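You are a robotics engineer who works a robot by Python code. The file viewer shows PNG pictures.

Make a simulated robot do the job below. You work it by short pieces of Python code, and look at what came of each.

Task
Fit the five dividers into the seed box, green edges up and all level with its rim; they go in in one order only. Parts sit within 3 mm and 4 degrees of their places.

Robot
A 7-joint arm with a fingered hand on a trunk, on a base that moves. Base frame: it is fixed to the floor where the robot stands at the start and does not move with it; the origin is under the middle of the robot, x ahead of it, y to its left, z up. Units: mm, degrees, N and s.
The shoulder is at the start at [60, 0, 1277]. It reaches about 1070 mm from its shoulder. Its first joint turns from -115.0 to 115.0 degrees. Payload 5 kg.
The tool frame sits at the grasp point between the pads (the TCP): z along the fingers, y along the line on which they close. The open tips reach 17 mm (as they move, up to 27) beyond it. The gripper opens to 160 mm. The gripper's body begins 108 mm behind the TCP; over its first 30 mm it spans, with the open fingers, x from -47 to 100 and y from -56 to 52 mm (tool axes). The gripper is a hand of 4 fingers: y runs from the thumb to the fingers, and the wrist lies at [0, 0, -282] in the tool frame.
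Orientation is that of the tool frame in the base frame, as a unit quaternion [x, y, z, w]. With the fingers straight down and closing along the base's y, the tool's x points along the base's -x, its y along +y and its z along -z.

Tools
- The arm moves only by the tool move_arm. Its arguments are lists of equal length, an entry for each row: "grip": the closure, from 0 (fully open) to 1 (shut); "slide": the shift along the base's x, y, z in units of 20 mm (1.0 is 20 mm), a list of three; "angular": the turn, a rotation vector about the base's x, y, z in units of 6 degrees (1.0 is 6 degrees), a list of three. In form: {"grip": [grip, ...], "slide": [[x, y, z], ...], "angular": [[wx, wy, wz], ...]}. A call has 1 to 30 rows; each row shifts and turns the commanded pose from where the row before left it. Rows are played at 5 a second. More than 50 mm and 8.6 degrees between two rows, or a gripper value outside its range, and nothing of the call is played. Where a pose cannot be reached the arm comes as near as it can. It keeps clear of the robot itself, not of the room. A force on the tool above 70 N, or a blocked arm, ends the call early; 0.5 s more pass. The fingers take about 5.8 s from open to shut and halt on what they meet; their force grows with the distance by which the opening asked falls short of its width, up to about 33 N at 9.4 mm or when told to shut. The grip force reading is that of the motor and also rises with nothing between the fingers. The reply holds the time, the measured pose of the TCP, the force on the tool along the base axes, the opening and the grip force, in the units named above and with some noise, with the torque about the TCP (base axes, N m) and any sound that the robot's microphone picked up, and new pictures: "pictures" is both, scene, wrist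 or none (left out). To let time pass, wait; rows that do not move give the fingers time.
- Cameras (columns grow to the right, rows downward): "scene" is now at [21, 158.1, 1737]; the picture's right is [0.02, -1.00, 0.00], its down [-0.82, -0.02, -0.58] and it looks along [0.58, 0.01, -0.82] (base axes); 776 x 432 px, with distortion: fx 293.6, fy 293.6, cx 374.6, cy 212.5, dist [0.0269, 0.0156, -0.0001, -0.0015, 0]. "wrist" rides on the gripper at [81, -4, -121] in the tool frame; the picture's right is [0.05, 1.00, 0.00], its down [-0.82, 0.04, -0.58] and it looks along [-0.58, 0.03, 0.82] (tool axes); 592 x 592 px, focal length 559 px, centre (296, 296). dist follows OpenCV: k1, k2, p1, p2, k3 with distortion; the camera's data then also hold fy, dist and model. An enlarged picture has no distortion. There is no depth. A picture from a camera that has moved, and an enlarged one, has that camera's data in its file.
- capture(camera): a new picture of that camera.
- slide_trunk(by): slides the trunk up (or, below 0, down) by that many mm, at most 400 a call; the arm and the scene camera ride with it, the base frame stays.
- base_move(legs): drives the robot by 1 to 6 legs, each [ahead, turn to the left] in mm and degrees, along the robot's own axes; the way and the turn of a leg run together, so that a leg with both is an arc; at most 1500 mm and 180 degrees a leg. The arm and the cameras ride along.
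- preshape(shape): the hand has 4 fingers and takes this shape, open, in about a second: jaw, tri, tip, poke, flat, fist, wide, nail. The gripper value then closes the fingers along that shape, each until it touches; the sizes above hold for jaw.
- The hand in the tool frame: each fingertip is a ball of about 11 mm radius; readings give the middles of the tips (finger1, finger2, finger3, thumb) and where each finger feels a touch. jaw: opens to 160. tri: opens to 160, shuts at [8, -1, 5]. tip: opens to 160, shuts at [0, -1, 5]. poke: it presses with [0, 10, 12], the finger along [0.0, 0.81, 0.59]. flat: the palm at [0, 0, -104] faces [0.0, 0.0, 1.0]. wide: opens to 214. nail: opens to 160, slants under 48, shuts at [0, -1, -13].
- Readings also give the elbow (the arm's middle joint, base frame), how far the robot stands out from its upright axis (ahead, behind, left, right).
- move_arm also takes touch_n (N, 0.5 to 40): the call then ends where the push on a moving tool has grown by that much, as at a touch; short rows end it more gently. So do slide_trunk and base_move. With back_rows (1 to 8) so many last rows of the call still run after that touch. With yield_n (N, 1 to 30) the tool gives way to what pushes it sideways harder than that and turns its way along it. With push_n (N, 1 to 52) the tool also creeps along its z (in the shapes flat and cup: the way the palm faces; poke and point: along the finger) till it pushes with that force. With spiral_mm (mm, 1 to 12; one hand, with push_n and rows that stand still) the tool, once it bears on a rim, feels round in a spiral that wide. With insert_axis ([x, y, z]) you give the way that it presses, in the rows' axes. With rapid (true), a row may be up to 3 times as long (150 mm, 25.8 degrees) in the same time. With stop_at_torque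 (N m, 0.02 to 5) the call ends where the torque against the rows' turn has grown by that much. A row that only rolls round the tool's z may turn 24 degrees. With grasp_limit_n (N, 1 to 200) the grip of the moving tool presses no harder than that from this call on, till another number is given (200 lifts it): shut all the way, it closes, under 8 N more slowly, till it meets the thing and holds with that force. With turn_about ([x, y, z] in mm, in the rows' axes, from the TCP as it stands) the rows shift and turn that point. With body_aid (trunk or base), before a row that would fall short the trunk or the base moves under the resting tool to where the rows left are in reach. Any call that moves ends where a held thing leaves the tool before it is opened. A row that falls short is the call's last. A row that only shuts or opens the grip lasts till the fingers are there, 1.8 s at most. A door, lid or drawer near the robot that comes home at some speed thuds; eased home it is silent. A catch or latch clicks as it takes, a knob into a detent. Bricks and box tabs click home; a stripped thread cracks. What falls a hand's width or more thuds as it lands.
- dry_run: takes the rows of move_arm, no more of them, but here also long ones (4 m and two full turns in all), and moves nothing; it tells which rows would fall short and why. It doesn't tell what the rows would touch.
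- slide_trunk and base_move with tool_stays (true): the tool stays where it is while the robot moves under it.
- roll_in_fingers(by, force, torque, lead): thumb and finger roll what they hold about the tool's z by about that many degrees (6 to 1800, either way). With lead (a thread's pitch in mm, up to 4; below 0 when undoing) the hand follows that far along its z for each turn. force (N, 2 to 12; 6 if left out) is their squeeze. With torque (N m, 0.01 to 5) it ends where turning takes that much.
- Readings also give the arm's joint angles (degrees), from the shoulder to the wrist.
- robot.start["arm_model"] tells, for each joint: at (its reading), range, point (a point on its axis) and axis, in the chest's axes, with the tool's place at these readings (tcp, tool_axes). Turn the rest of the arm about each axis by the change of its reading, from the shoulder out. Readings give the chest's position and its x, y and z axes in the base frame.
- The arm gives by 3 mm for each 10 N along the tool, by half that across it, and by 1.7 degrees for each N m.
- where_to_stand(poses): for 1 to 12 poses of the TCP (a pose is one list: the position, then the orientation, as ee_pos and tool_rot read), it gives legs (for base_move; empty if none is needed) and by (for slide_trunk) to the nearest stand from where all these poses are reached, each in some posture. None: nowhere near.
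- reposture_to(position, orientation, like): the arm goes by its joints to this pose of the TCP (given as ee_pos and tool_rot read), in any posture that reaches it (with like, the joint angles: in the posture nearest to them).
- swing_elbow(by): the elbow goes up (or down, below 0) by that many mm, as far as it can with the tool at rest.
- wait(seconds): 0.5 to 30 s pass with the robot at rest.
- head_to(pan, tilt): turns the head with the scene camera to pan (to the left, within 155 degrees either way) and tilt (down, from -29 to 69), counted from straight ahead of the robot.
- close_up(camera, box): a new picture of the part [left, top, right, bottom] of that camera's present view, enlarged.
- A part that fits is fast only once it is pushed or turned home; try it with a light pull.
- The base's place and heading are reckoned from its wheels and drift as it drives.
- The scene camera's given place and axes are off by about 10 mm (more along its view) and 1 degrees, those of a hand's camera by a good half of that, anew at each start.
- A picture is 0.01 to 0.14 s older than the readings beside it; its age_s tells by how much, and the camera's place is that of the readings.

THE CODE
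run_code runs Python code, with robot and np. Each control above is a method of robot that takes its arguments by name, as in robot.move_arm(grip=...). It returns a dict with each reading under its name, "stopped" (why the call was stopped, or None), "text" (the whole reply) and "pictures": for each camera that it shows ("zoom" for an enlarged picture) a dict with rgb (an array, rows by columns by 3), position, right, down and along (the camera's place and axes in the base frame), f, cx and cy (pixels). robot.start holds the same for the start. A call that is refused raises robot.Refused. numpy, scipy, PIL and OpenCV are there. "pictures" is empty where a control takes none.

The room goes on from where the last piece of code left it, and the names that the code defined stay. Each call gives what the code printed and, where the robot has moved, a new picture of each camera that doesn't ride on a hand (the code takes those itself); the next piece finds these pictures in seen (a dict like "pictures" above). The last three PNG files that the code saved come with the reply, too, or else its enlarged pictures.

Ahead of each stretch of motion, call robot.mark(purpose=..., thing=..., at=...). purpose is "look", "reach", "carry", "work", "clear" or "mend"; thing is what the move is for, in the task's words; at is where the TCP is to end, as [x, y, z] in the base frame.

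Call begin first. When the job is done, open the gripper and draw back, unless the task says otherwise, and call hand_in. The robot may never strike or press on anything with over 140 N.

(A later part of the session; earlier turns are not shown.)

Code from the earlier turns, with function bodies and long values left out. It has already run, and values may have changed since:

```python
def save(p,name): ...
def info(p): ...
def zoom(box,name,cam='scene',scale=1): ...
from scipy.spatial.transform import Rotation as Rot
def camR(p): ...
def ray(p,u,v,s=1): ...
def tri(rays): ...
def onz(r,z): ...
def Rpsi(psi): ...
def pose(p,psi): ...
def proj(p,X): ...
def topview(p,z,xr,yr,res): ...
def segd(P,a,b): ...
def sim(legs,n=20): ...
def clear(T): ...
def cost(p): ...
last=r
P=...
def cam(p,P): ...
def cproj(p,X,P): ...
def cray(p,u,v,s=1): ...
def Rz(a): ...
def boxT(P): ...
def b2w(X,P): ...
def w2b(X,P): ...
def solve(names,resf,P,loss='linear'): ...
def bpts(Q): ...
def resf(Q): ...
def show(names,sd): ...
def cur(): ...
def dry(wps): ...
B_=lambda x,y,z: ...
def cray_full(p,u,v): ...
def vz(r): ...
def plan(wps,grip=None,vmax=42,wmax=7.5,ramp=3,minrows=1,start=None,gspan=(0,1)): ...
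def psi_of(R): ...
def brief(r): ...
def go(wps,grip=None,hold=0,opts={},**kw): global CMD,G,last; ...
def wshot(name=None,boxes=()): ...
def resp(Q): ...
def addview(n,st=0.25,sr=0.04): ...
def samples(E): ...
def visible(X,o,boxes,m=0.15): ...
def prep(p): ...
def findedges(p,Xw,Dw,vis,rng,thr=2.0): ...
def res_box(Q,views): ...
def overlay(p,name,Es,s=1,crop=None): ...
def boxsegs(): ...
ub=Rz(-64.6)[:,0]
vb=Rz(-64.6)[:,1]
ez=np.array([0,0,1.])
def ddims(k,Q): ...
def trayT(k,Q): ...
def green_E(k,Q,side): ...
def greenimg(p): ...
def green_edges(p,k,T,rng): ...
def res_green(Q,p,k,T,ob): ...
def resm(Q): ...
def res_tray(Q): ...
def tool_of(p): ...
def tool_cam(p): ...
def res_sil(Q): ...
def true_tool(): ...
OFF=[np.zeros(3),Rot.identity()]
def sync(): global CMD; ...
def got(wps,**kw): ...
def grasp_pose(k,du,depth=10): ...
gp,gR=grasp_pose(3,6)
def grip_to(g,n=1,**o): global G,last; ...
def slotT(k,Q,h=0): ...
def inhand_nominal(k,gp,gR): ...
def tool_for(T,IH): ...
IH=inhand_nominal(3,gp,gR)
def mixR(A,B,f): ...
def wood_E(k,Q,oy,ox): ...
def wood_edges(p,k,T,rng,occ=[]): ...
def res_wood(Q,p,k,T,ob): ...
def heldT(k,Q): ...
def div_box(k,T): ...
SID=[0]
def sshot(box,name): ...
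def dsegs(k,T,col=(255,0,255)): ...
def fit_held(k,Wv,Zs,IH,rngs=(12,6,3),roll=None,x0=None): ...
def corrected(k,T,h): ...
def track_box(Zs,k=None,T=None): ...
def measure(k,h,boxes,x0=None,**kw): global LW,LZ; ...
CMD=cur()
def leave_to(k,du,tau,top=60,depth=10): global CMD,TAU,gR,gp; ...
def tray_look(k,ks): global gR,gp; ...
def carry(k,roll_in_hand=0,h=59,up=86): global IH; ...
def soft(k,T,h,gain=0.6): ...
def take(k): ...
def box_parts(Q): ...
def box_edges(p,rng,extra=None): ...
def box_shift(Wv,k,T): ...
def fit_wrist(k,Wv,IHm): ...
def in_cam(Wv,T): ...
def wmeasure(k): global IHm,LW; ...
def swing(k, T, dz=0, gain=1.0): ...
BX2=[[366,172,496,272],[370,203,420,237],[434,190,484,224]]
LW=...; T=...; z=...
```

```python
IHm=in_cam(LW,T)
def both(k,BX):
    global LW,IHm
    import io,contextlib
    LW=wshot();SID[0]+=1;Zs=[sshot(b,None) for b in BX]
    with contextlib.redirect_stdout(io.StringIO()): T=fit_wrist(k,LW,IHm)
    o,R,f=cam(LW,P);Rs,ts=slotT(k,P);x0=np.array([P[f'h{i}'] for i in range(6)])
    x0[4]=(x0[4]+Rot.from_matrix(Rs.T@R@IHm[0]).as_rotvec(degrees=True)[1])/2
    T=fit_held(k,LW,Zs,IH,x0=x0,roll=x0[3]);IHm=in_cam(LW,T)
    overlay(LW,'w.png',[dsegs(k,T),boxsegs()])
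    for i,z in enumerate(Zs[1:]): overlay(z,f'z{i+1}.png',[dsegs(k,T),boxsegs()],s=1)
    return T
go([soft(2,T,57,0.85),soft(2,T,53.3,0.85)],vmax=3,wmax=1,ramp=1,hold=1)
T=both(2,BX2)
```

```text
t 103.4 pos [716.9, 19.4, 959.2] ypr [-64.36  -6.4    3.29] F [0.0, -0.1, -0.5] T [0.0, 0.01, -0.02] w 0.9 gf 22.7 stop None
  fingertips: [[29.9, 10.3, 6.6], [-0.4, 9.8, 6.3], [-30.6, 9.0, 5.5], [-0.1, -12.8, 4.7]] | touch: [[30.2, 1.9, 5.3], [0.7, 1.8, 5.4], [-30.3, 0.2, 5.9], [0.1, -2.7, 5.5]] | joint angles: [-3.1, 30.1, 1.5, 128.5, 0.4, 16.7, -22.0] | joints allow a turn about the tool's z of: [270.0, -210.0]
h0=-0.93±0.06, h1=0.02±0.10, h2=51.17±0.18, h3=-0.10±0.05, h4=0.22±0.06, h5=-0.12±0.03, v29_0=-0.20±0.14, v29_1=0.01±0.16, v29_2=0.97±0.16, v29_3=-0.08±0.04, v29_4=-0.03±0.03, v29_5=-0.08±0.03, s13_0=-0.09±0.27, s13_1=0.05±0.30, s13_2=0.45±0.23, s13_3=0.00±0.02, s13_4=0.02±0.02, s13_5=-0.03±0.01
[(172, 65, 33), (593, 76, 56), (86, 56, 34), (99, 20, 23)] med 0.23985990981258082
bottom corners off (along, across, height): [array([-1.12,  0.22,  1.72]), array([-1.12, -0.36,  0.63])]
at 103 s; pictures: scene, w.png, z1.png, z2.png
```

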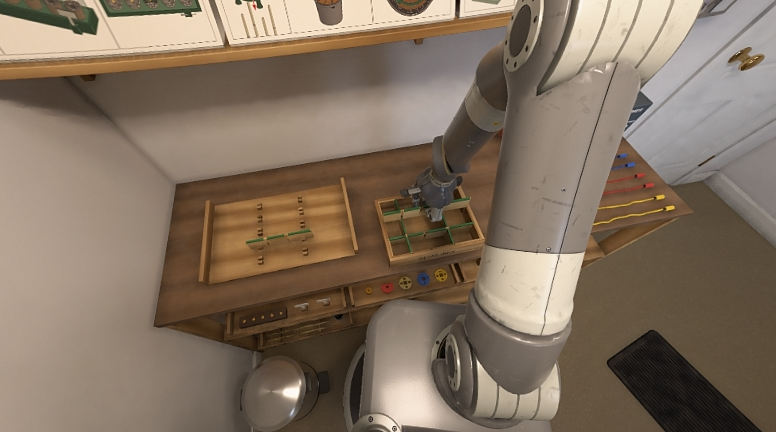

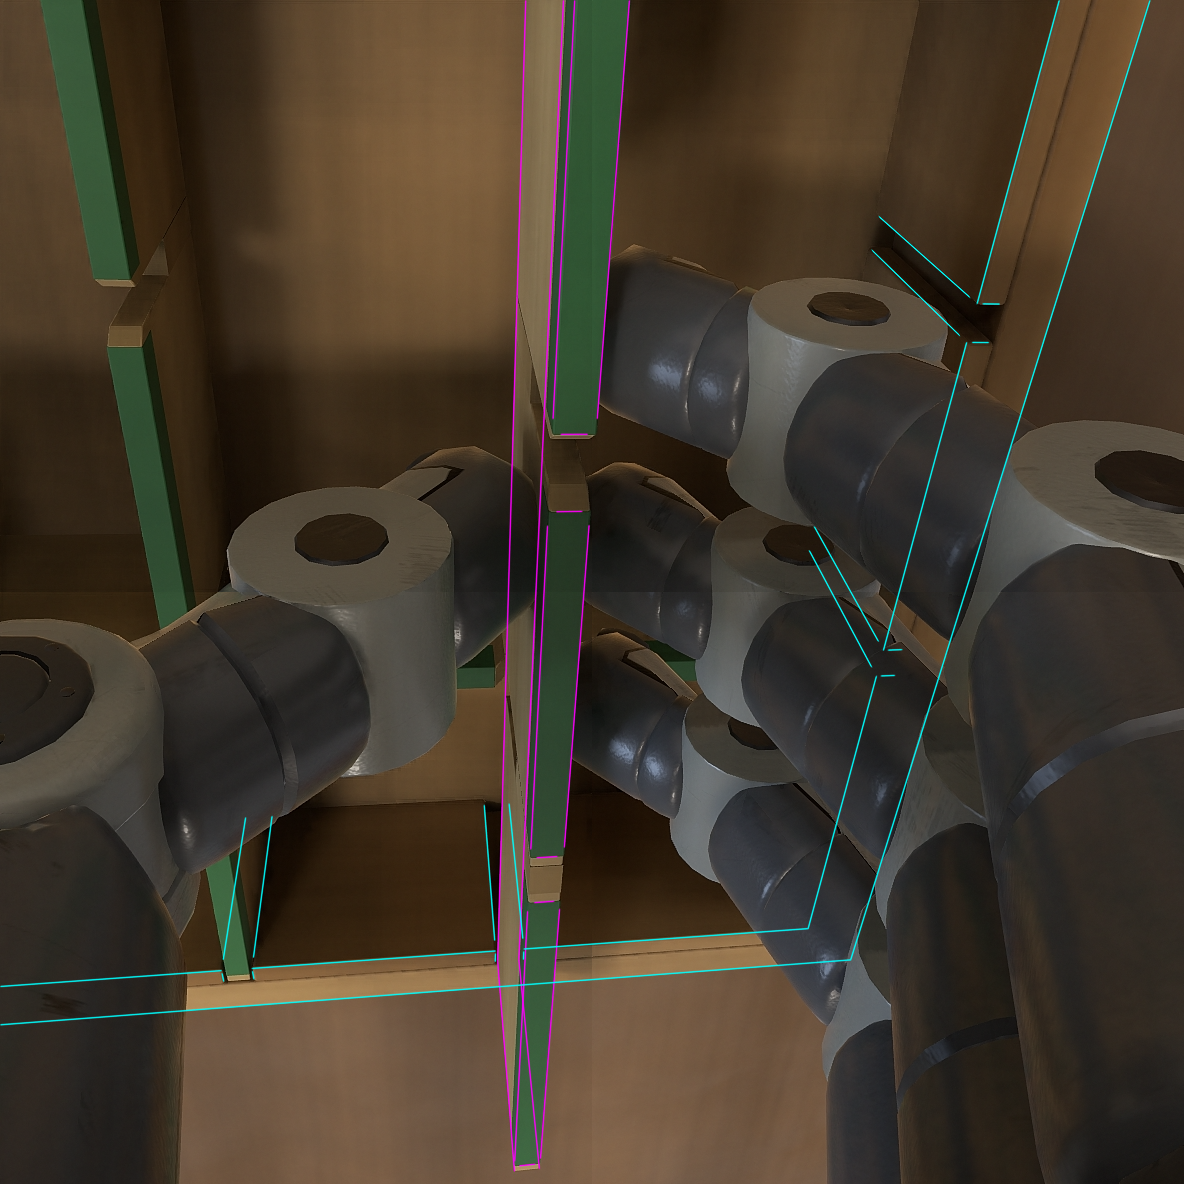

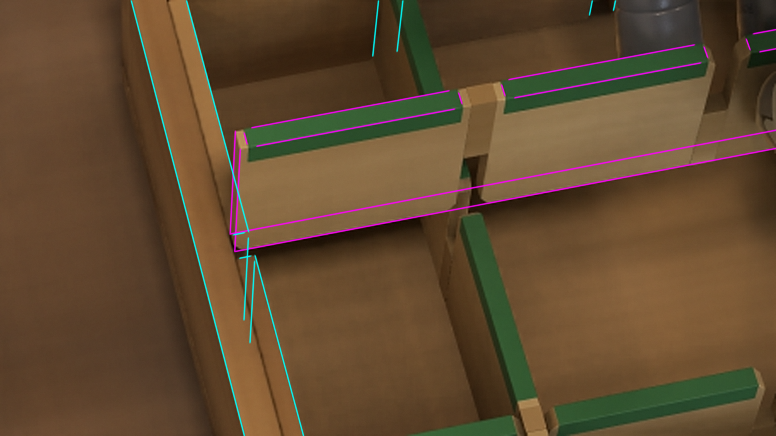

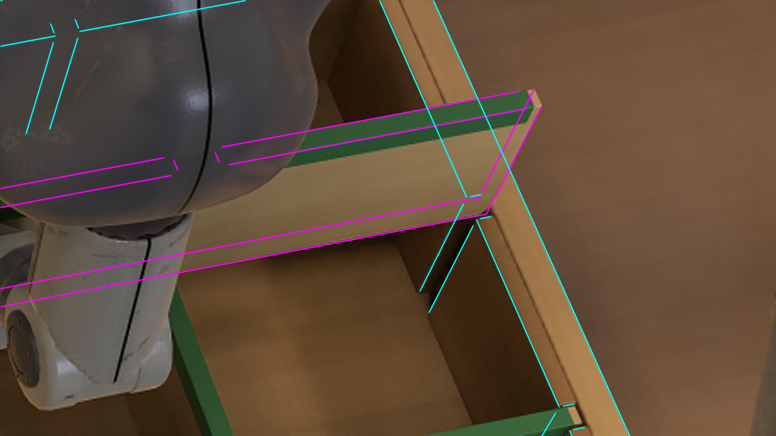

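```python
go([soft(2,T,47.5,0.55)],vmax=2,wmax=0.5,ramp=0,hold=2)
T=both(2,BX2)
```

```text
t 104.2 pos [718.5, 18.7, 956.6] ypr [-64.36  -6.4    3.29] F [-1.0, -0.1, -0.4] T [0.02, 0.0, 0.0] w 0.9 gf 21.9 stop None
  mean force: [0.02, 0.0, -0.44] | fingertips: [[29.9, 10.3, 6.6], [-0.4, 9.8, 6.3], [-30.6, 9.0, 5.5], [-0.1, -12.8, 4.7]] | touch: [[30.0, 2.2, 5.3], [0.2, 1.8, 4.4], [-30.3, 1.4, 4.8], [-0.3, -3.2, 4.8]] | joint angles: [-2.9, 30.5, 1.6, 128.5, 0.5, 16.3, -22.0] | joints allow a turn about the tool's z of: [270.0, -210.0]
h0=0.19±0.06, h1=-0.06±0.10, h2=48.60±0.18, h3=-0.05±0.05, h4=0.25±0.06, h5=-0.09±0.03, v30_0=0.81±0.14, v30_1=0.46±0.16, v30_2=0.01±0.16, v30_3=0.02±0.04, v30_4=-0.02±0.03, v30_5=-0.05±0.03, s14_0=-0.04±0.27, s14_1=-0.04±0.30, s14_2=0.43±0.23, s14_3=0.01±0.02, s14_4=0.02±0.02, s14_5=-0.02±0.01
[(177, 67, 33), (596, 75, 56), (87, 56, 34), (98, 20, 23)] med 0.24356204120051494
bottom corners off (along, across, height): [array([-0.03,  0.12, -0.8 ]), array([-0.03, -0.32, -2.01])]
at 104 s; pictures: scene, w.png, z1.png, z2.png
```

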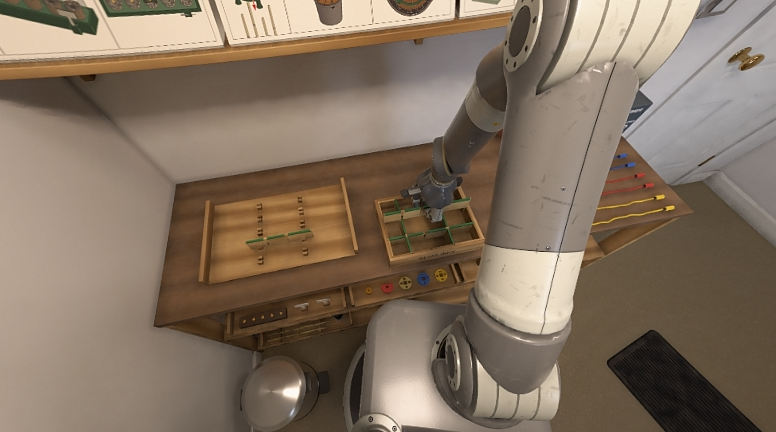

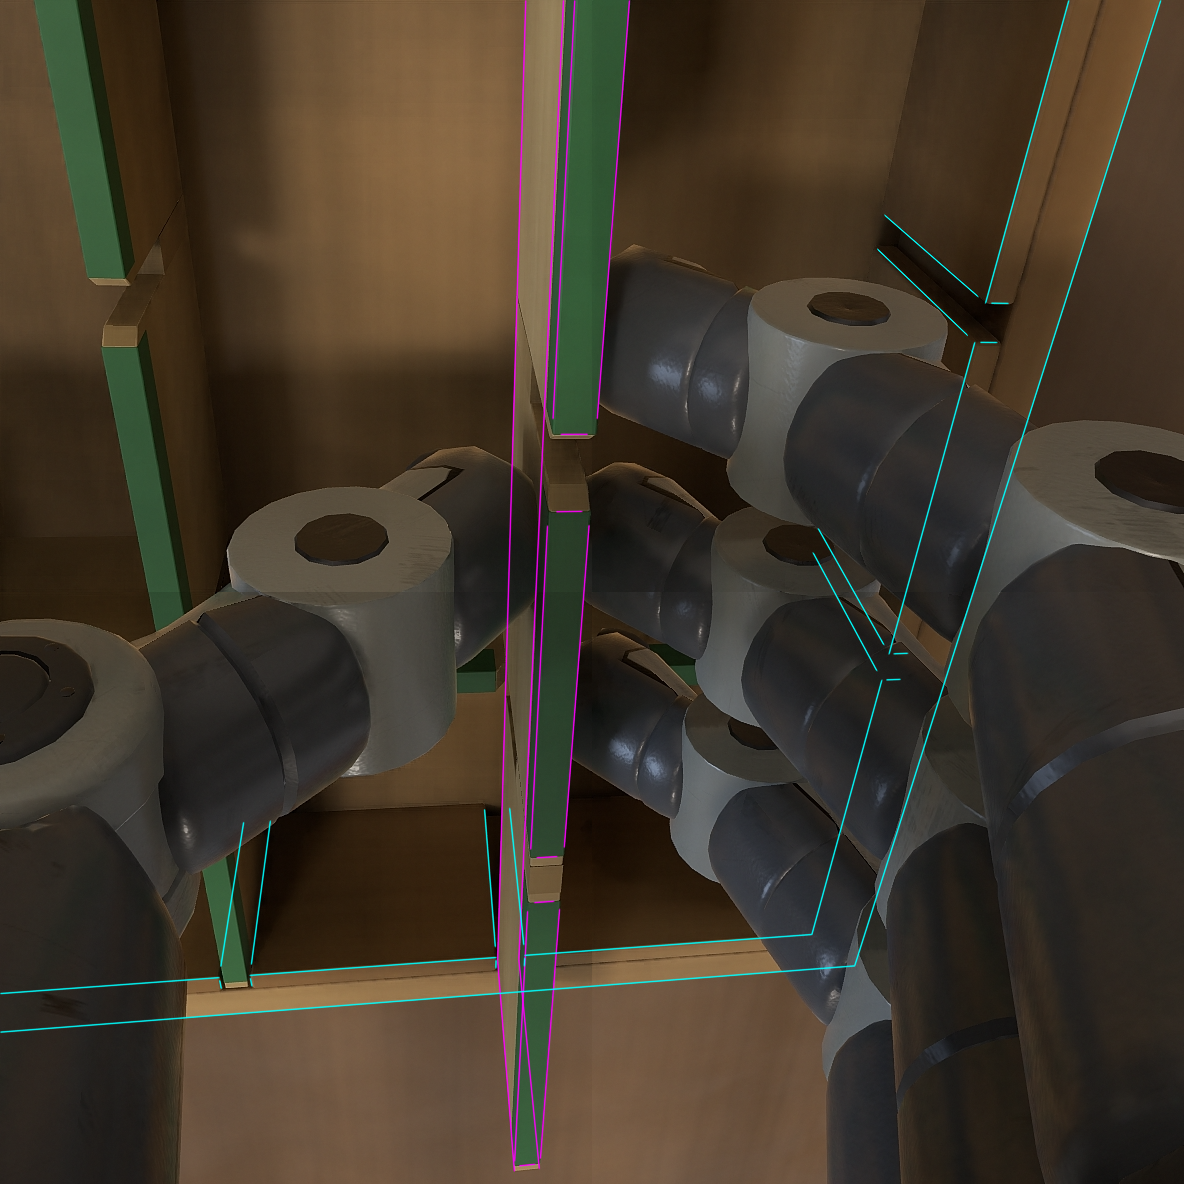

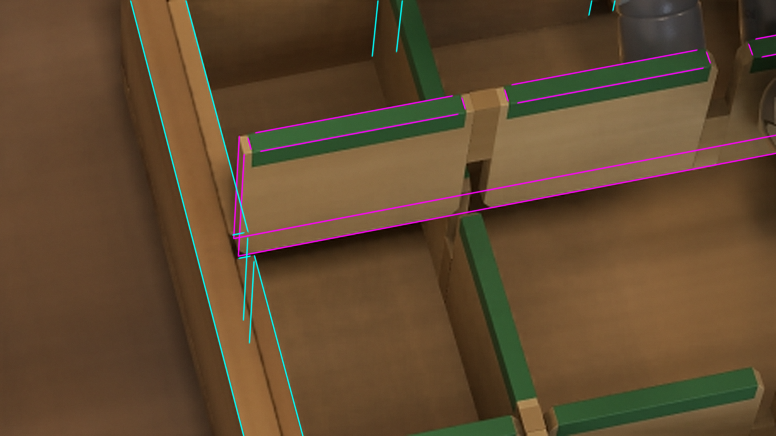

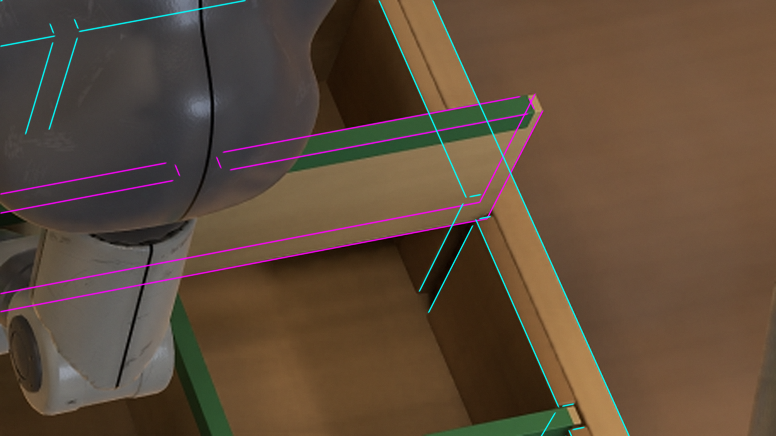

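```python
go([soft(2,T,-1,0.5)],vmax=3.5,wmax=0.8,ramp=2,opts=dict(touch_n=6))
T=both(2,BX2)
```

```text
t 107.6 pos [720.0, 18.0, 908.0] ypr [-64.26  -6.76   3.21] F [0.1, 0.1, 2.8] T [0.03, 0.08, 0.01] w 0.0 gf 21.9 stop None
  fingertips: [[29.9, 10.3, 6.6], [-0.4, 9.8, 6.3], [-30.6, 9.0, 5.5], [-0.1, -12.8, 4.7]] | touch: [[29.9, 1.8, 5.3], [0.1, 1.9, 5.2], [-29.9, 0.8, 5.1], [-0.1, -3.8, 5.0]] | joint angles: [-2.7, 37.8, 1.9, 127.2, 2.0, 9.0, -20.2] | joints allow a turn about the tool's z of: [270.0, -220.0]
h0=0.69±0.07, h1=0.70±0.12, h2=0.40±0.22, h3=0.08±0.06, h4=0.08±0.08, h5=0.03±0.04, v31_0=0.90±0.16, v31_1=-0.45±0.20, v31_2=0.22±0.22, v31_3=0.03±0.06, v31_4=-0.01±0.04, v31_5=-0.02±0.04, s15_0=0.18±0.26, s15_1=0.10±0.31, s15_2=0.39±0.23, s15_3=-0.00±0.02, s15_4=0.03±0.02, s15_5=-0.03±0.01
[(104, 63, 26), (598, 76, 34), (93, 60, 23), (108, 19, 9)] med 0.18849240494125663
bottom corners off (along, across, height): [array([  0.62,   0.68, -49.4 ]), array([  0.62,   0.84, -49.79])]
at 108 s; pictures: scene, w.png, z1.png, z2.png
```

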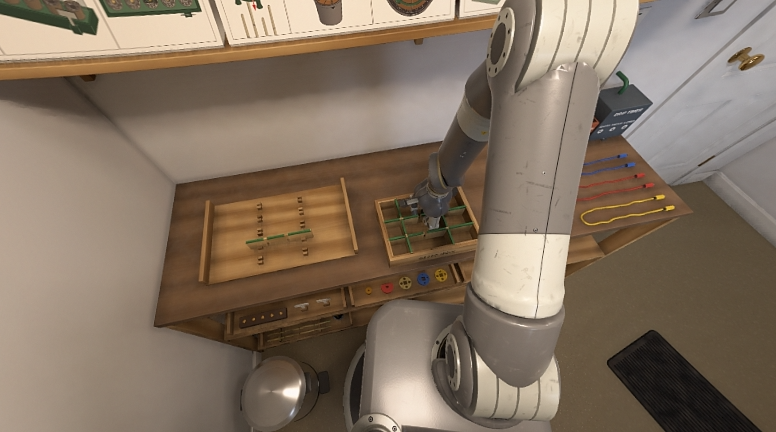

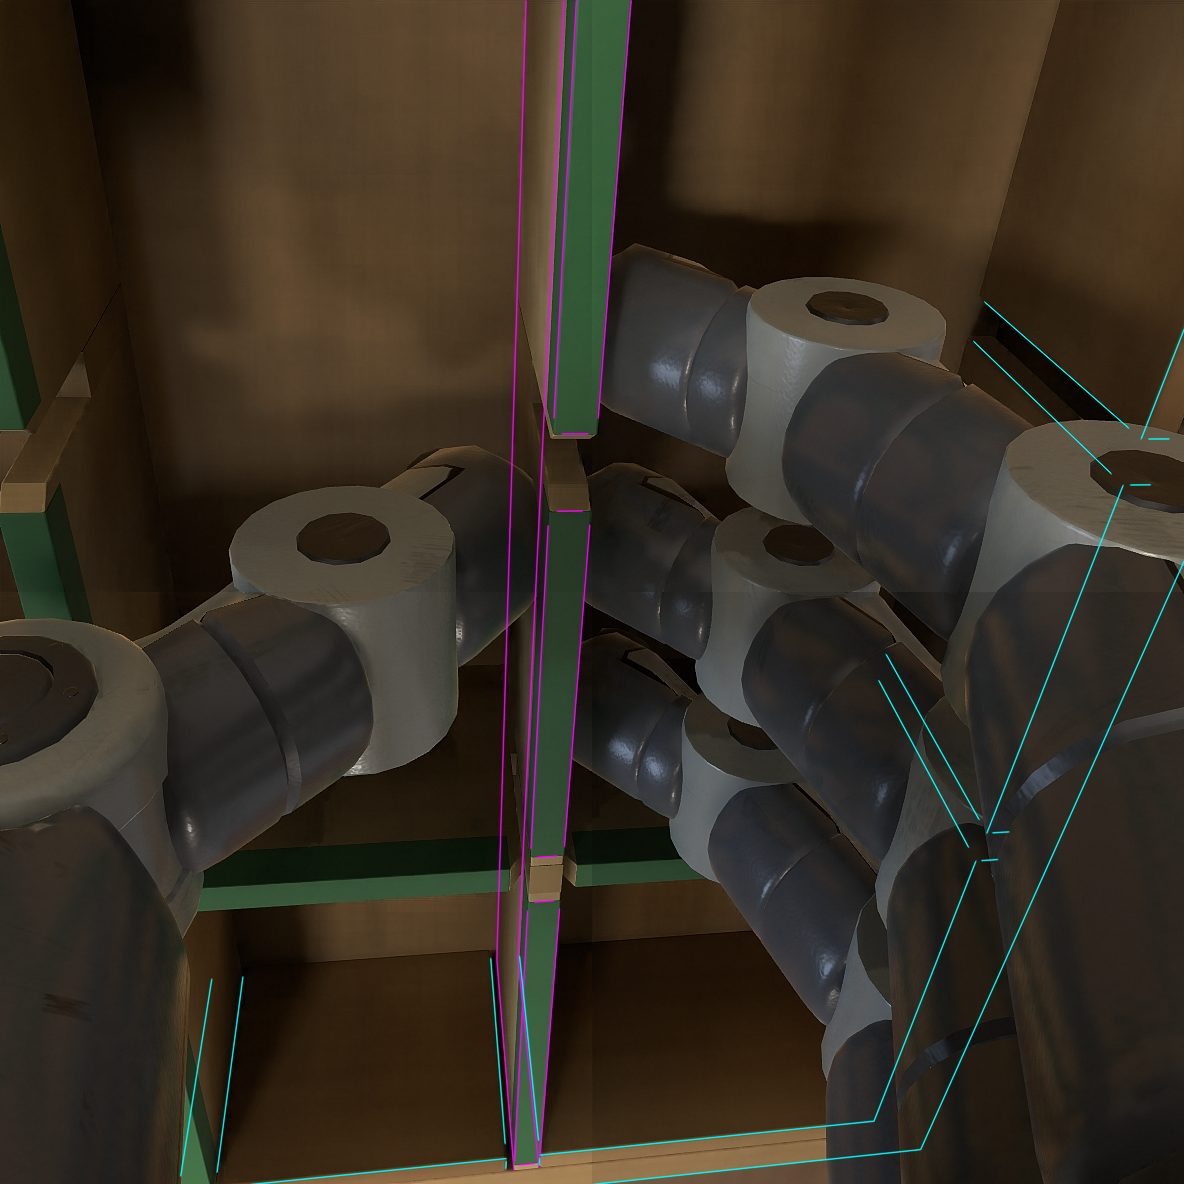

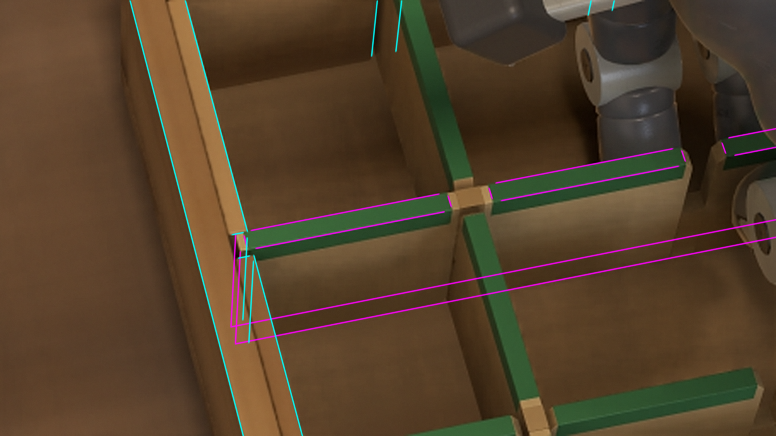

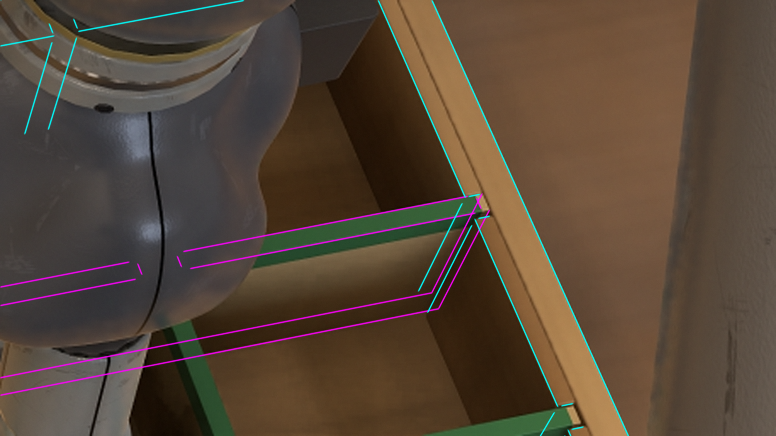

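```python
leave_to(4,7.7,-6.5,depth=8.5);PLACED=[3,5,1,2]
Wv=tray_look(4,[4])
z=sshot([368,180,490,270],'z1.png')
```

```text
t 108.8 pos [719.3, 19.5, 907.4] ypr [-64.26  -6.76   3.21] F [-0.1, 0.7, 0.4] T [0.04, 0.02, 0.0] w 12.7 gf 0.0 stop None
  mean force: [-0.2, -0.1, 1.9] | fingertips: [[29.4, 16.8, 5.7], [0.3, 17.1, 5.3], [-30.0, 18.3, 6.9], [0.3, -20.0, 4.0]] | joint angles: [-2.9, 38.1, 1.8, 127.1, 2.1, 8.7, -20.1] | joints allow a turn about the tool's z of: [270.0, -220.0]
t 109.9 pos [720.2, 20.2, 938.7] ypr [-64.26  -6.76   3.21] F [-0.4, -0.9, 0.4] T [-0.04, 0.02, 0.0] w 12.7 gf 0.0 stop None
  fingertips: [[29.4, 16.8, 5.7], [0.3, 17.1, 5.3], [-30.0, 18.3, 6.9], [0.3, -20.0, 4.0]] | joint angles: [-3.3, 33.2, 1.5, 128.2, 1.0, 13.1, -20.8] | joints allow a turn about the tool's z of: [270.0, -210.0]
t 113.2 pos [550.6, 442.0, 944.6] ypr [-64.91  -6.21   2.71] F [-0.2, 0.0, -0.3] T [-0.01, 0.01, 0.04] w 12.7 gf 0.1 stop None
  fingertips: [[29.4, 16.8, 5.7], [0.3, 17.1, 5.3], [-30.0, 18.3, 6.9], [0.3, -20.0, 4.0]] | joint angles: [-68.4, 46.0, -13.7, 99.5, 0.9, 35.6, 24.5] | joints allow a turn about the tool's z of: [200.0, -240.0]
v32_0=-0.42±0.34, v32_1=-0.26±0.27, v32_2=-0.76±0.35, v32_3=0.07±0.11, v32_4=0.04±0.13, v32_5=-0.15±0.04
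{4: (64, 0.26)}
cmd-true [-0.77 -2.06  2.54] [ 0.06  0.44 -0.21]
at 113 s; pictures: scene, w.png, z1.png
```

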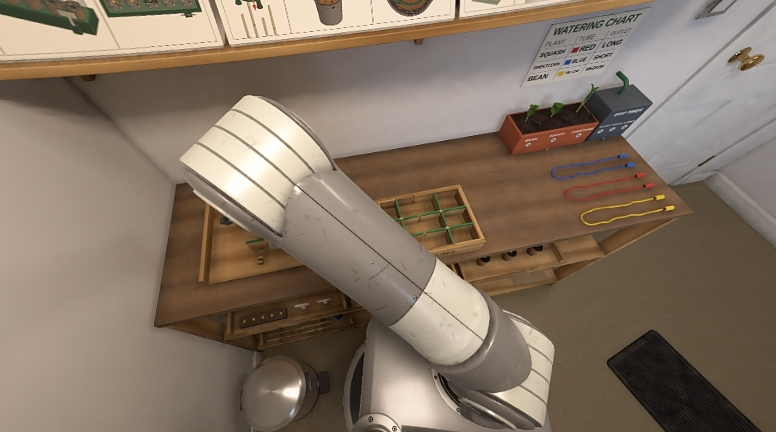

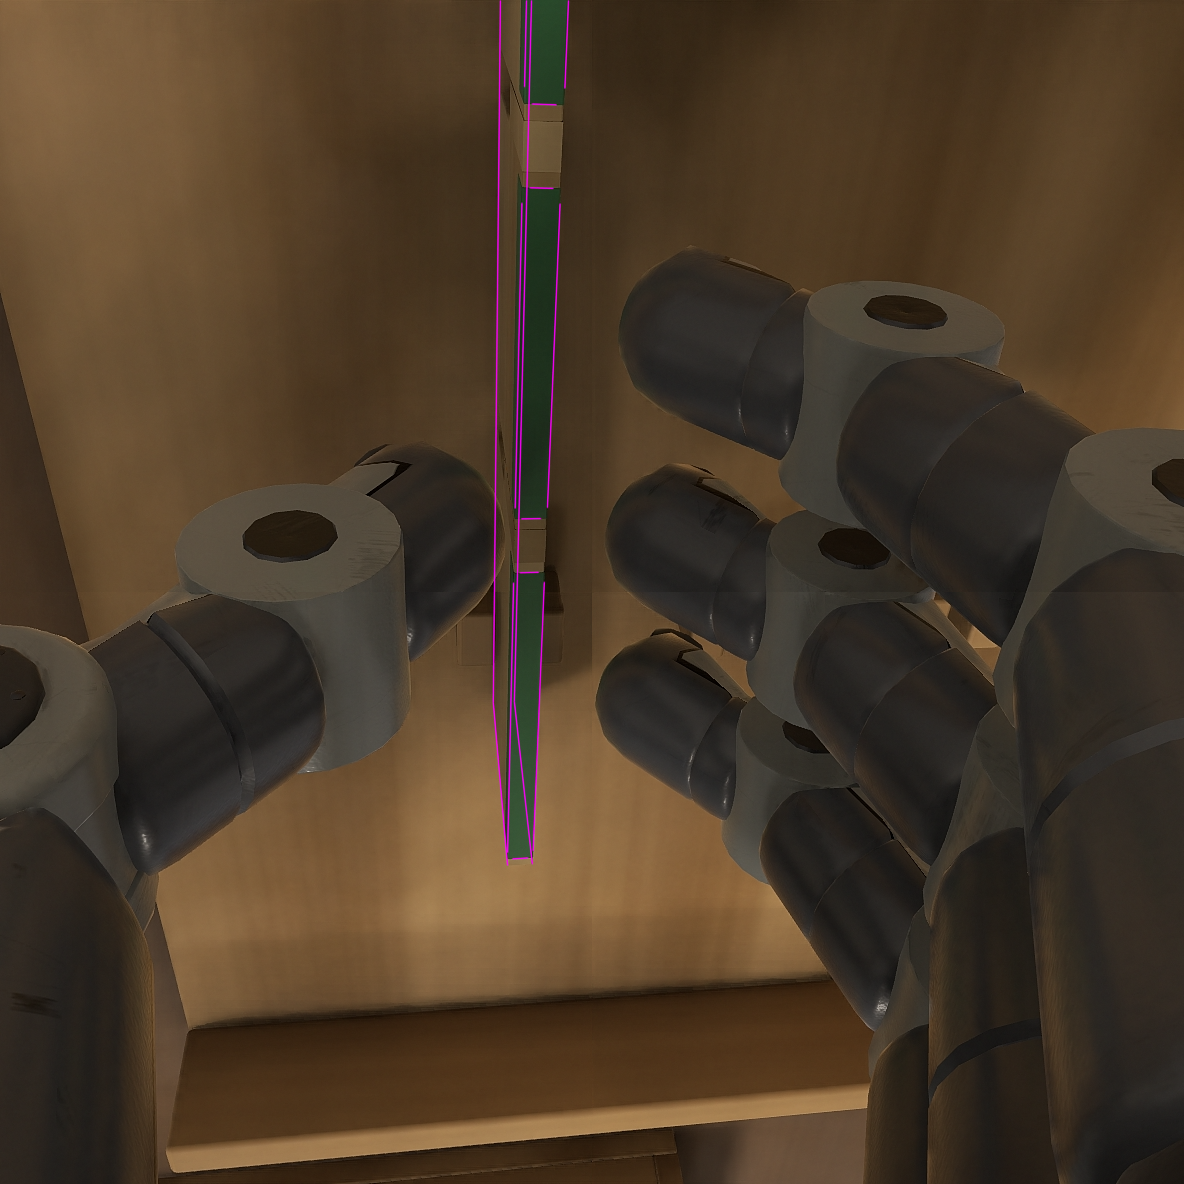

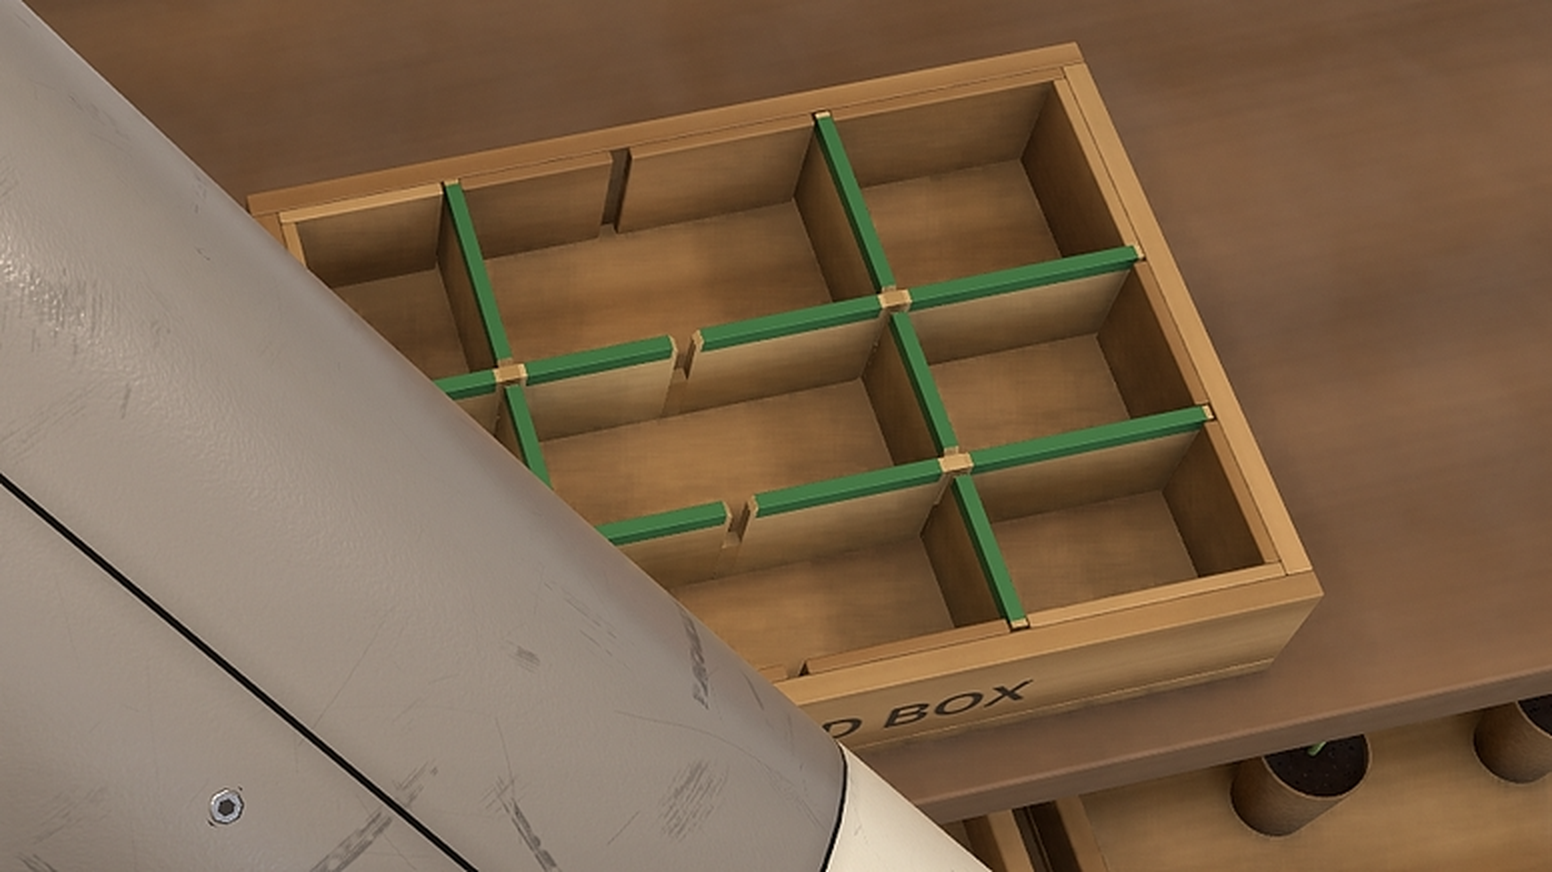

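```python
track_box([z])
OFF[0]=OFF[0]*[.7,.7,1];OFF[1]=Rot.from_rotvec(OFF[1].as_rotvec()*.6)
got([(gp+18*ez,gR),(gp,gR)],vmax=12,wmax=2.5,ramp=1,opts=dict(touch_n=8))
Wv=tray_look(4,[4]);d=CMD[0]-OFF[0]-gp;print('off along, across, up',d@ub,d@vb,d[2])
```

```text
box 700.20 7.90 -65.12 0.025119076049717946
t 114.8 pos [551.4, 439.5, 912.9] ypr [-64.91  -6.21   2.71] F [-0.4, 0.5, 0.0] T [-0.02, 0.02, -0.02] w 12.7 gf 0.0 stop None
  fingertips: [[29.4, 16.8, 5.7], [0.3, 17.1, 5.3], [-30.0, 18.3, 6.9], [0.3, -20.0, 4.0]] | joint angles: [-67.4, 49.2, -12.7, 99.2, 2.3, 32.1, 25.0] | joints allow a turn about the tool's z of: [200.0, -240.0]
v33_0=0.68±0.27, v33_1=-0.75±0.19, v33_2=-0.06±0.30, v33_3=0.02±0.10, v33_4=-0.07±0.13, v33_5=0.02±0.03
{4: (59, 0.27)}
cmd-true [-2.48 -0.8   2.29] [ 0.05  0.66 -0.31]
off along, across, up 1.4108503983699658 1.474445634419694 0.253040148432774
at 115 s; pictures: scene, w.png
```

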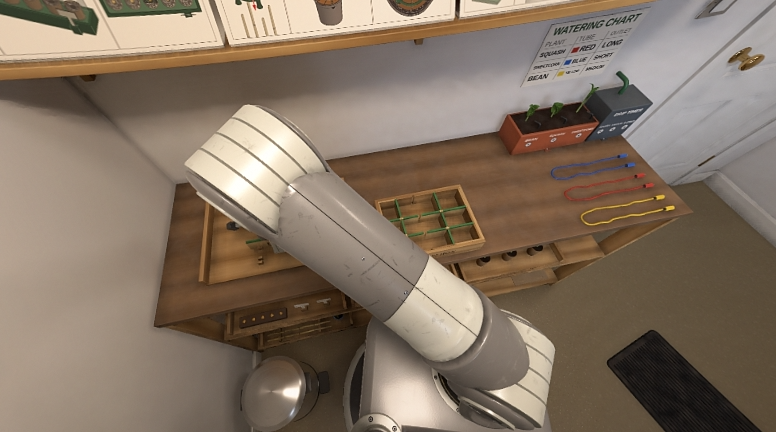

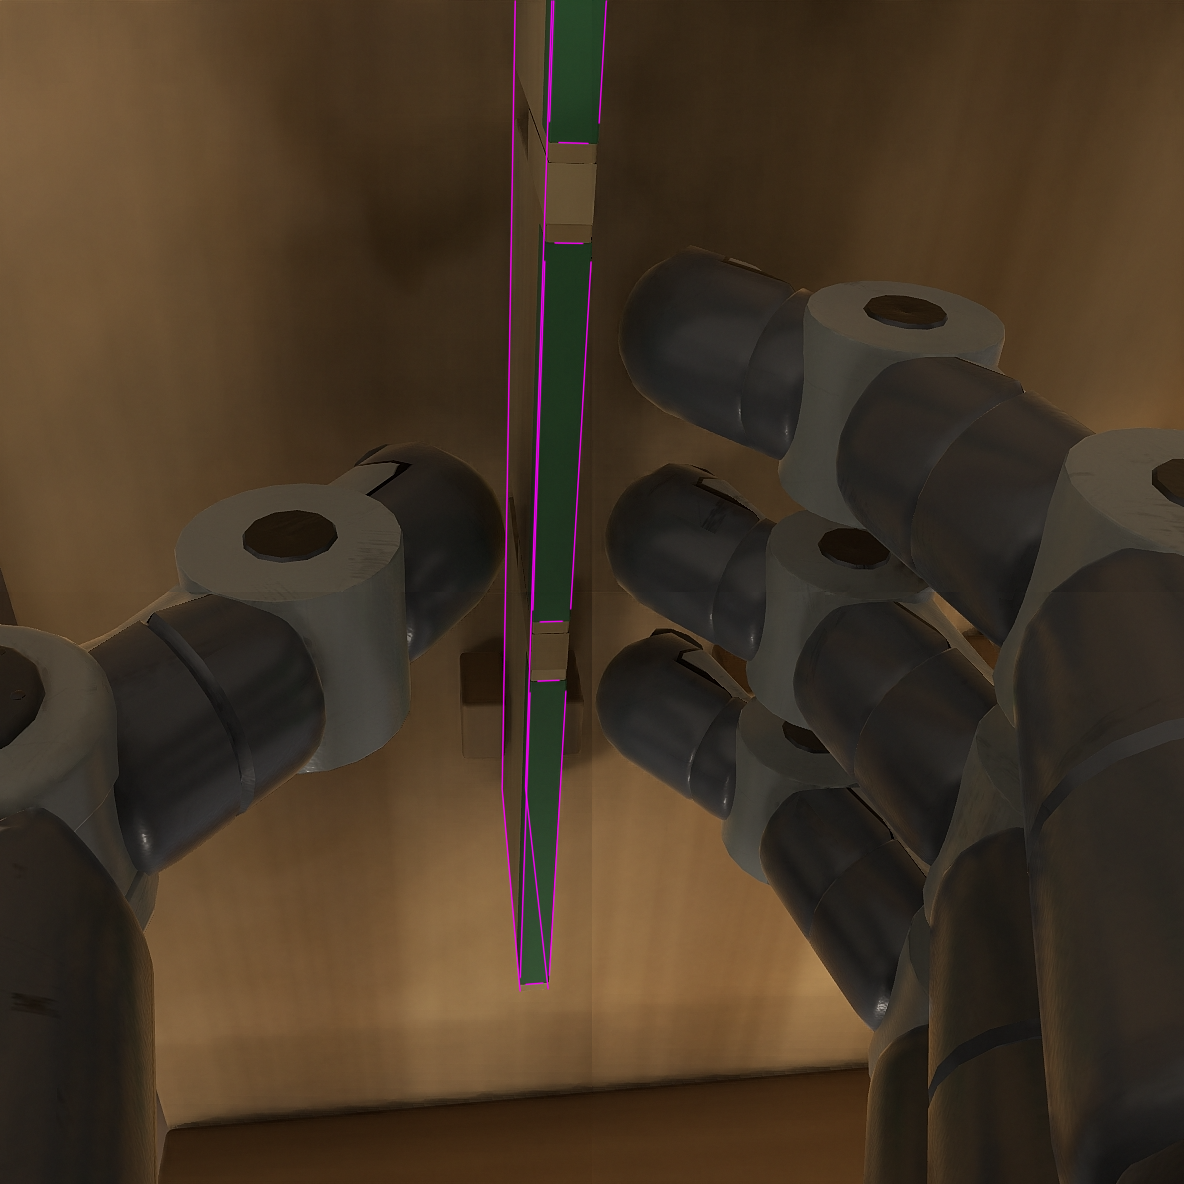

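```python
go([(CMD[0]-1.3*ub-0.5*vb,CMD[1])],ramp=0)
grip_to(1.0,2,grasp_limit_n=22)
BX4=[[366,172,496,272],[405,226,460,264],[392,182,447,220]]
if len(last.get('touch',[]))>=4:
    carry(4,h=60,up=78)
    LW=wshot();R,t=tool_cam(LW);IHm=in_cam(LW,(R@IH[0],R@IH[1]+t));T=both(4,BX4)
    R,t=tool_cam(LW);o,Rc,f=cam({k:v for k,v in LW.items() if k!='id'},P);print('divider in tool',(Rc@IHm[1]+o-t)@R)
```

```text
t 115.2 pos [549.9, 440.4, 913.7] ypr [-64.91  -6.21   2.71] F [0.2, -0.1, -0.8] T [-0.04, -0.03, 0.03] w 12.7 gf 0.0 stop None
  fingertips: [[29.4, 16.8, 5.7], [0.3, 17.1, 5.3], [-30.0, 18.3, 6.9], [0.3, -20.0, 4.0]] | joint angles: [-67.6, 49.2, -12.7, 99.3, 2.4, 32.0, 25.2] | joints allow a turn about the tool's z of: [200.0, -240.0]
t 116.6 pos [549.9, 440.3, 913.5] ypr [-64.91  -6.21   2.71] F [-0.3, -1.1, -0.2] T [0.01, 0.0, 0.03] w 0.0 gf 22.1 stop None
  mean force: [0.3, 0.03, 0.16] | fingertips: [[30.4, 9.7, 5.5], [0.6, 9.6, 5.8], [-30.2, 10.7, 5.9], [-0.2, -12.7, 3.9]] | touch: [[30.1, 2.0, 5.9], [0.2, 2.0, 5.4], [-30.3, 2.1, 5.9], [0.3, -2.7, 5.3]] | joint angles: [-67.6, 49.2, -12.7, 99.3, 2.4, 32.0, 25.1] | joints allow a turn about the tool's z of: [200.0, -240.0]
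t 117.6 pos [551.1, 440.0, 935.5] ypr [-64.91  -6.21   2.71] F [-0.1, 0.7, -1.0] T [0.0, 0.03, 0.02] w 0.0 gf 22.2 stop None
  fingertips: [[30.4, 9.7, 5.5], [0.6, 9.6, 5.8], [-30.2, 10.7, 5.9], [-0.2, -12.7, 3.9]] | touch: [[29.4, 2.2, 5.4], [0.0, 2.2, 4.8], [-29.7, 2.1, 5.9], [0.2, -2.8, 4.7]] | joint angles: [-67.9, 46.6, -13.3, 99.9, 1.3, 34.3, 24.6] | joints allow a turn about the tool's z of: [200.0, -240.0]
t 122.3 pos [699.8, 30.3, 970.9] ypr [24.72  2.75  6.09] F [-0.4, 0.3, -0.9] T [-0.02, -0.02, 0.01] w 0.0 gf 21.8 stop None
  mean force: [-0.1, -0.75, -0.33] | fingertips: [[30.4, 9.7, 5.5], [0.6, 9.6, 5.8], [-30.2, 10.7, 5.9], [-0.2, -12.7, 3.9]] | touch: [[30.0, 2.6, 5.1], [0.3, 2.5, 5.3], [-30.0, 2.8, 5.9], [0.3, -2.0, 4.3]] | joint angles: [14.3, 31.9, 19.8, 124.2, -16.3, 31.6, -105.0] | joints allow a turn about the tool's z of: [360.0, -100.0]
h0=0.29±0.12, h1=-2.20±0.08, h2=59.69±0.19, h3=0.30±0.06, h4=0.23±0.07, h5=0.13±0.04, v35_0=0.56±0.17, v35_1=-0.86±0.20, v35_2=0.71±0.16, v35_3=0.06±0.06, v35_4=-0.01±0.04, v35_5=-0.01±0.04, s16_0=0.29±0.26, s16_1=0.16±0.30, s16_2=-0.12±0.26, s16_3=-0.02±0.02, s16_4=0.01±0.02, s16_5=-0.03±0.01
[(52, 52, 29), (616, 39, 25), (153, 22, 24), (68, 5, 2)] med 0.21558965333046337
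bottom corners off (along, across, height): [array([ 0.09, -2.17, 10.1 ]), array([ 0.08, -1.72,  9.29])]
divider in tool [ 8.43 -0.21 -5.62]
at 122 s; pictures: scene, w.png, z1.png, z2.png
```

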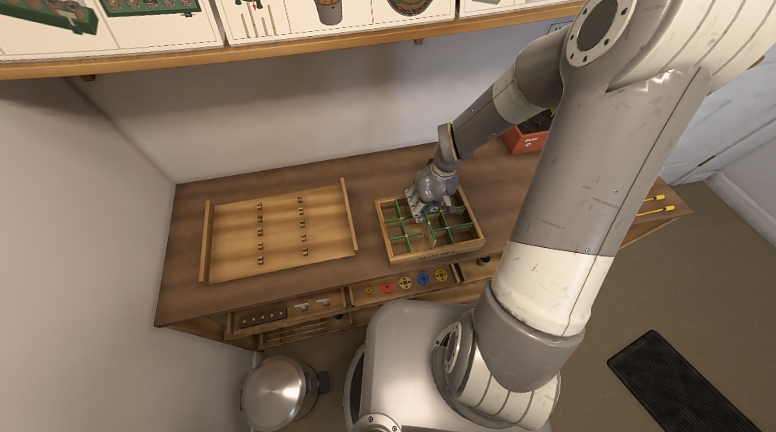

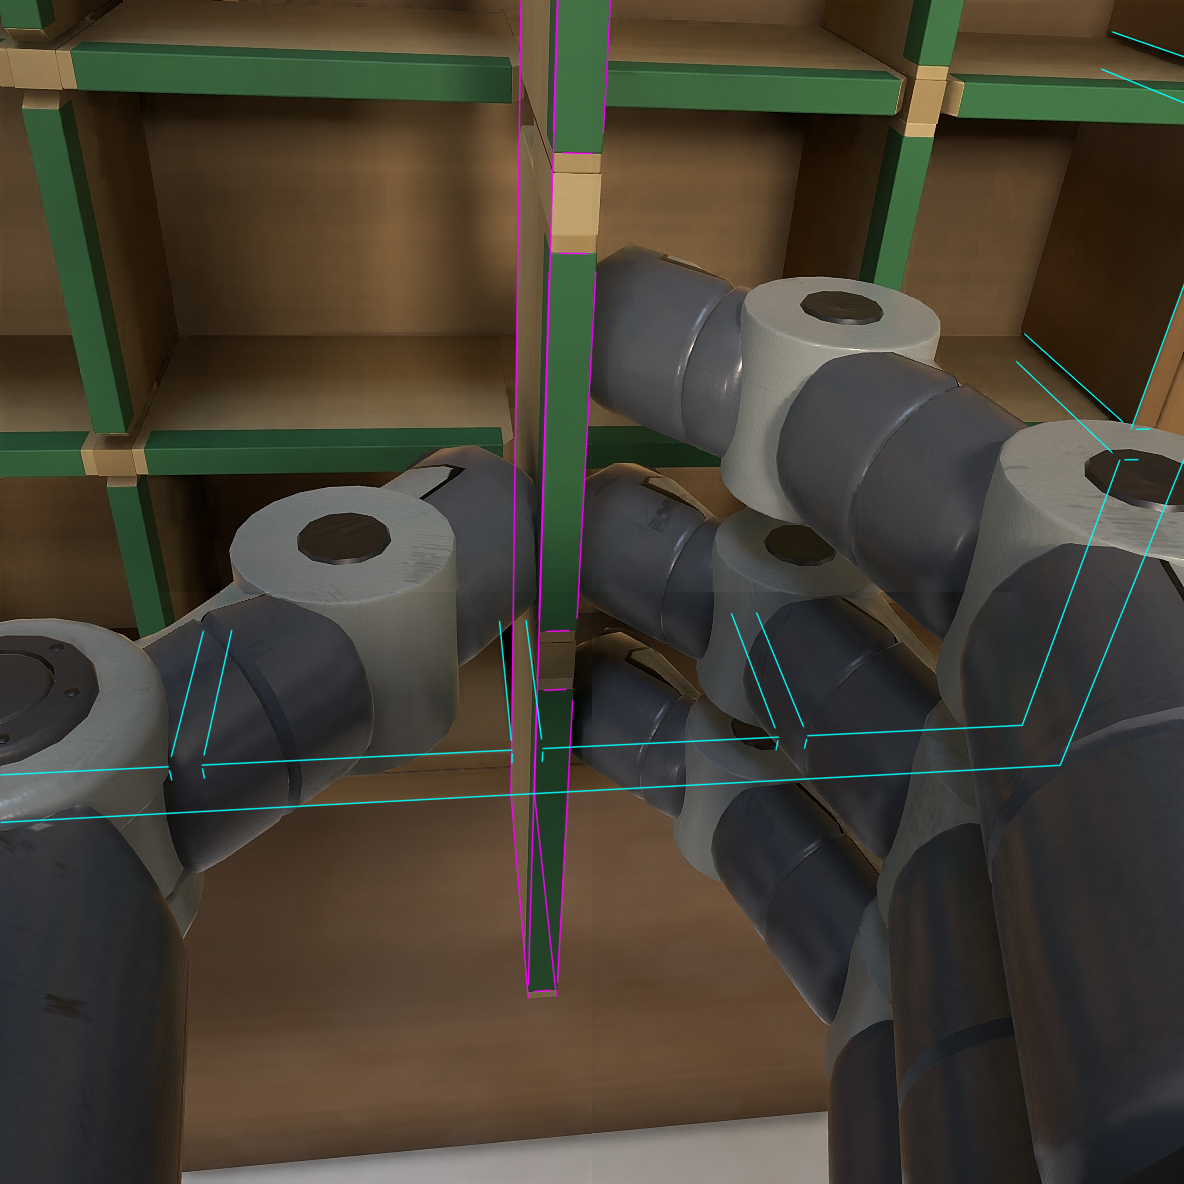

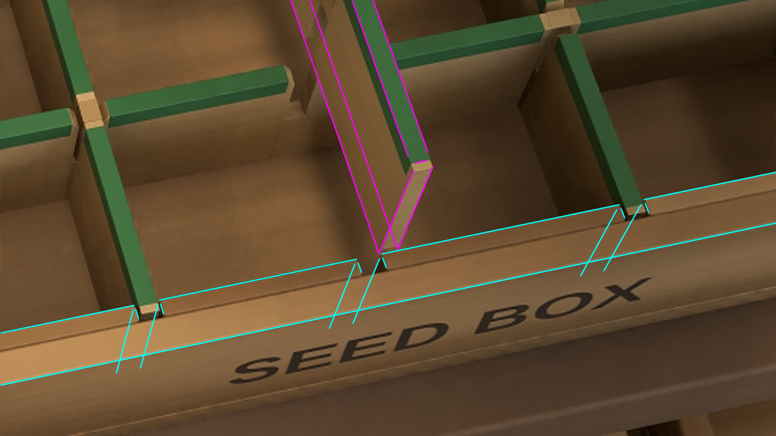

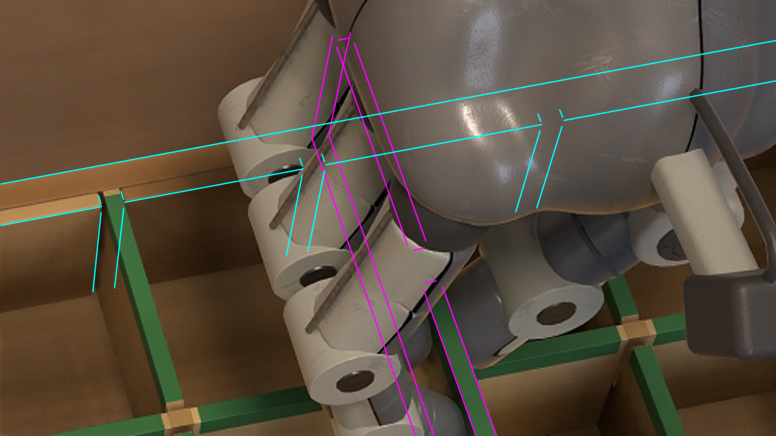

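```python
BX4=BX4[:2]
go([soft(4,T,56,0.85),soft(4,T,53,0.85)],vmax=3,wmax=1,ramp=1,hold=1)
T=both(4,BX4)
```

```text
t 123.5 pos [697.9, 31.2, 966.1] ypr [24.72  2.75  6.09] F [0.8, 0.5, 0.0] T [-0.02, 0.0, -0.01] w 0.0 gf 22.4 stop None
  fingertips: [[30.4, 9.7, 5.5], [0.6, 9.6, 5.8], [-30.2, 10.7, 5.9], [-0.2, -12.7, 3.9]] | touch: [[30.2, 1.9, 5.2], [1.2, 1.1, 4.8], [-29.4, 1.7, 5.9], [-0.5, -3.1, 5.2]] | joint angles: [13.8, 32.6, 19.4, 124.6, -16.3, 30.3, -104.1] | joints allow a turn about the tool's z of: [360.0, -100.0]
h0=-1.51±0.12, h1=0.08±0.08, h2=53.55±0.18, h3=0.29±0.06, h4=0.20±0.07, h5=0.10±0.03, v36_0=-0.20±0.16, v36_1=-0.23±0.20, v36_2=1.39±0.14, v36_3=0.01±0.06, v36_4=0.03±0.03, v36_5=0.02±0.04, s17_0=0.08±0.28, s17_1=-0.00±0.31, s17_2=0.06±0.28, s17_3=0.00±0.02, s17_4=0.00±0.02, s17_5=-0.02±0.01
[(67, 52, 29), (610, 40, 26), (146, 23, 25)] med 0.024970263952033552
bottom corners off (along, across, height): [array([-1.69,  0.15,  3.9 ]), array([-1.69,  0.52,  3.2 ])]
at 124 s; pictures: scene, w.png, z1.png
```

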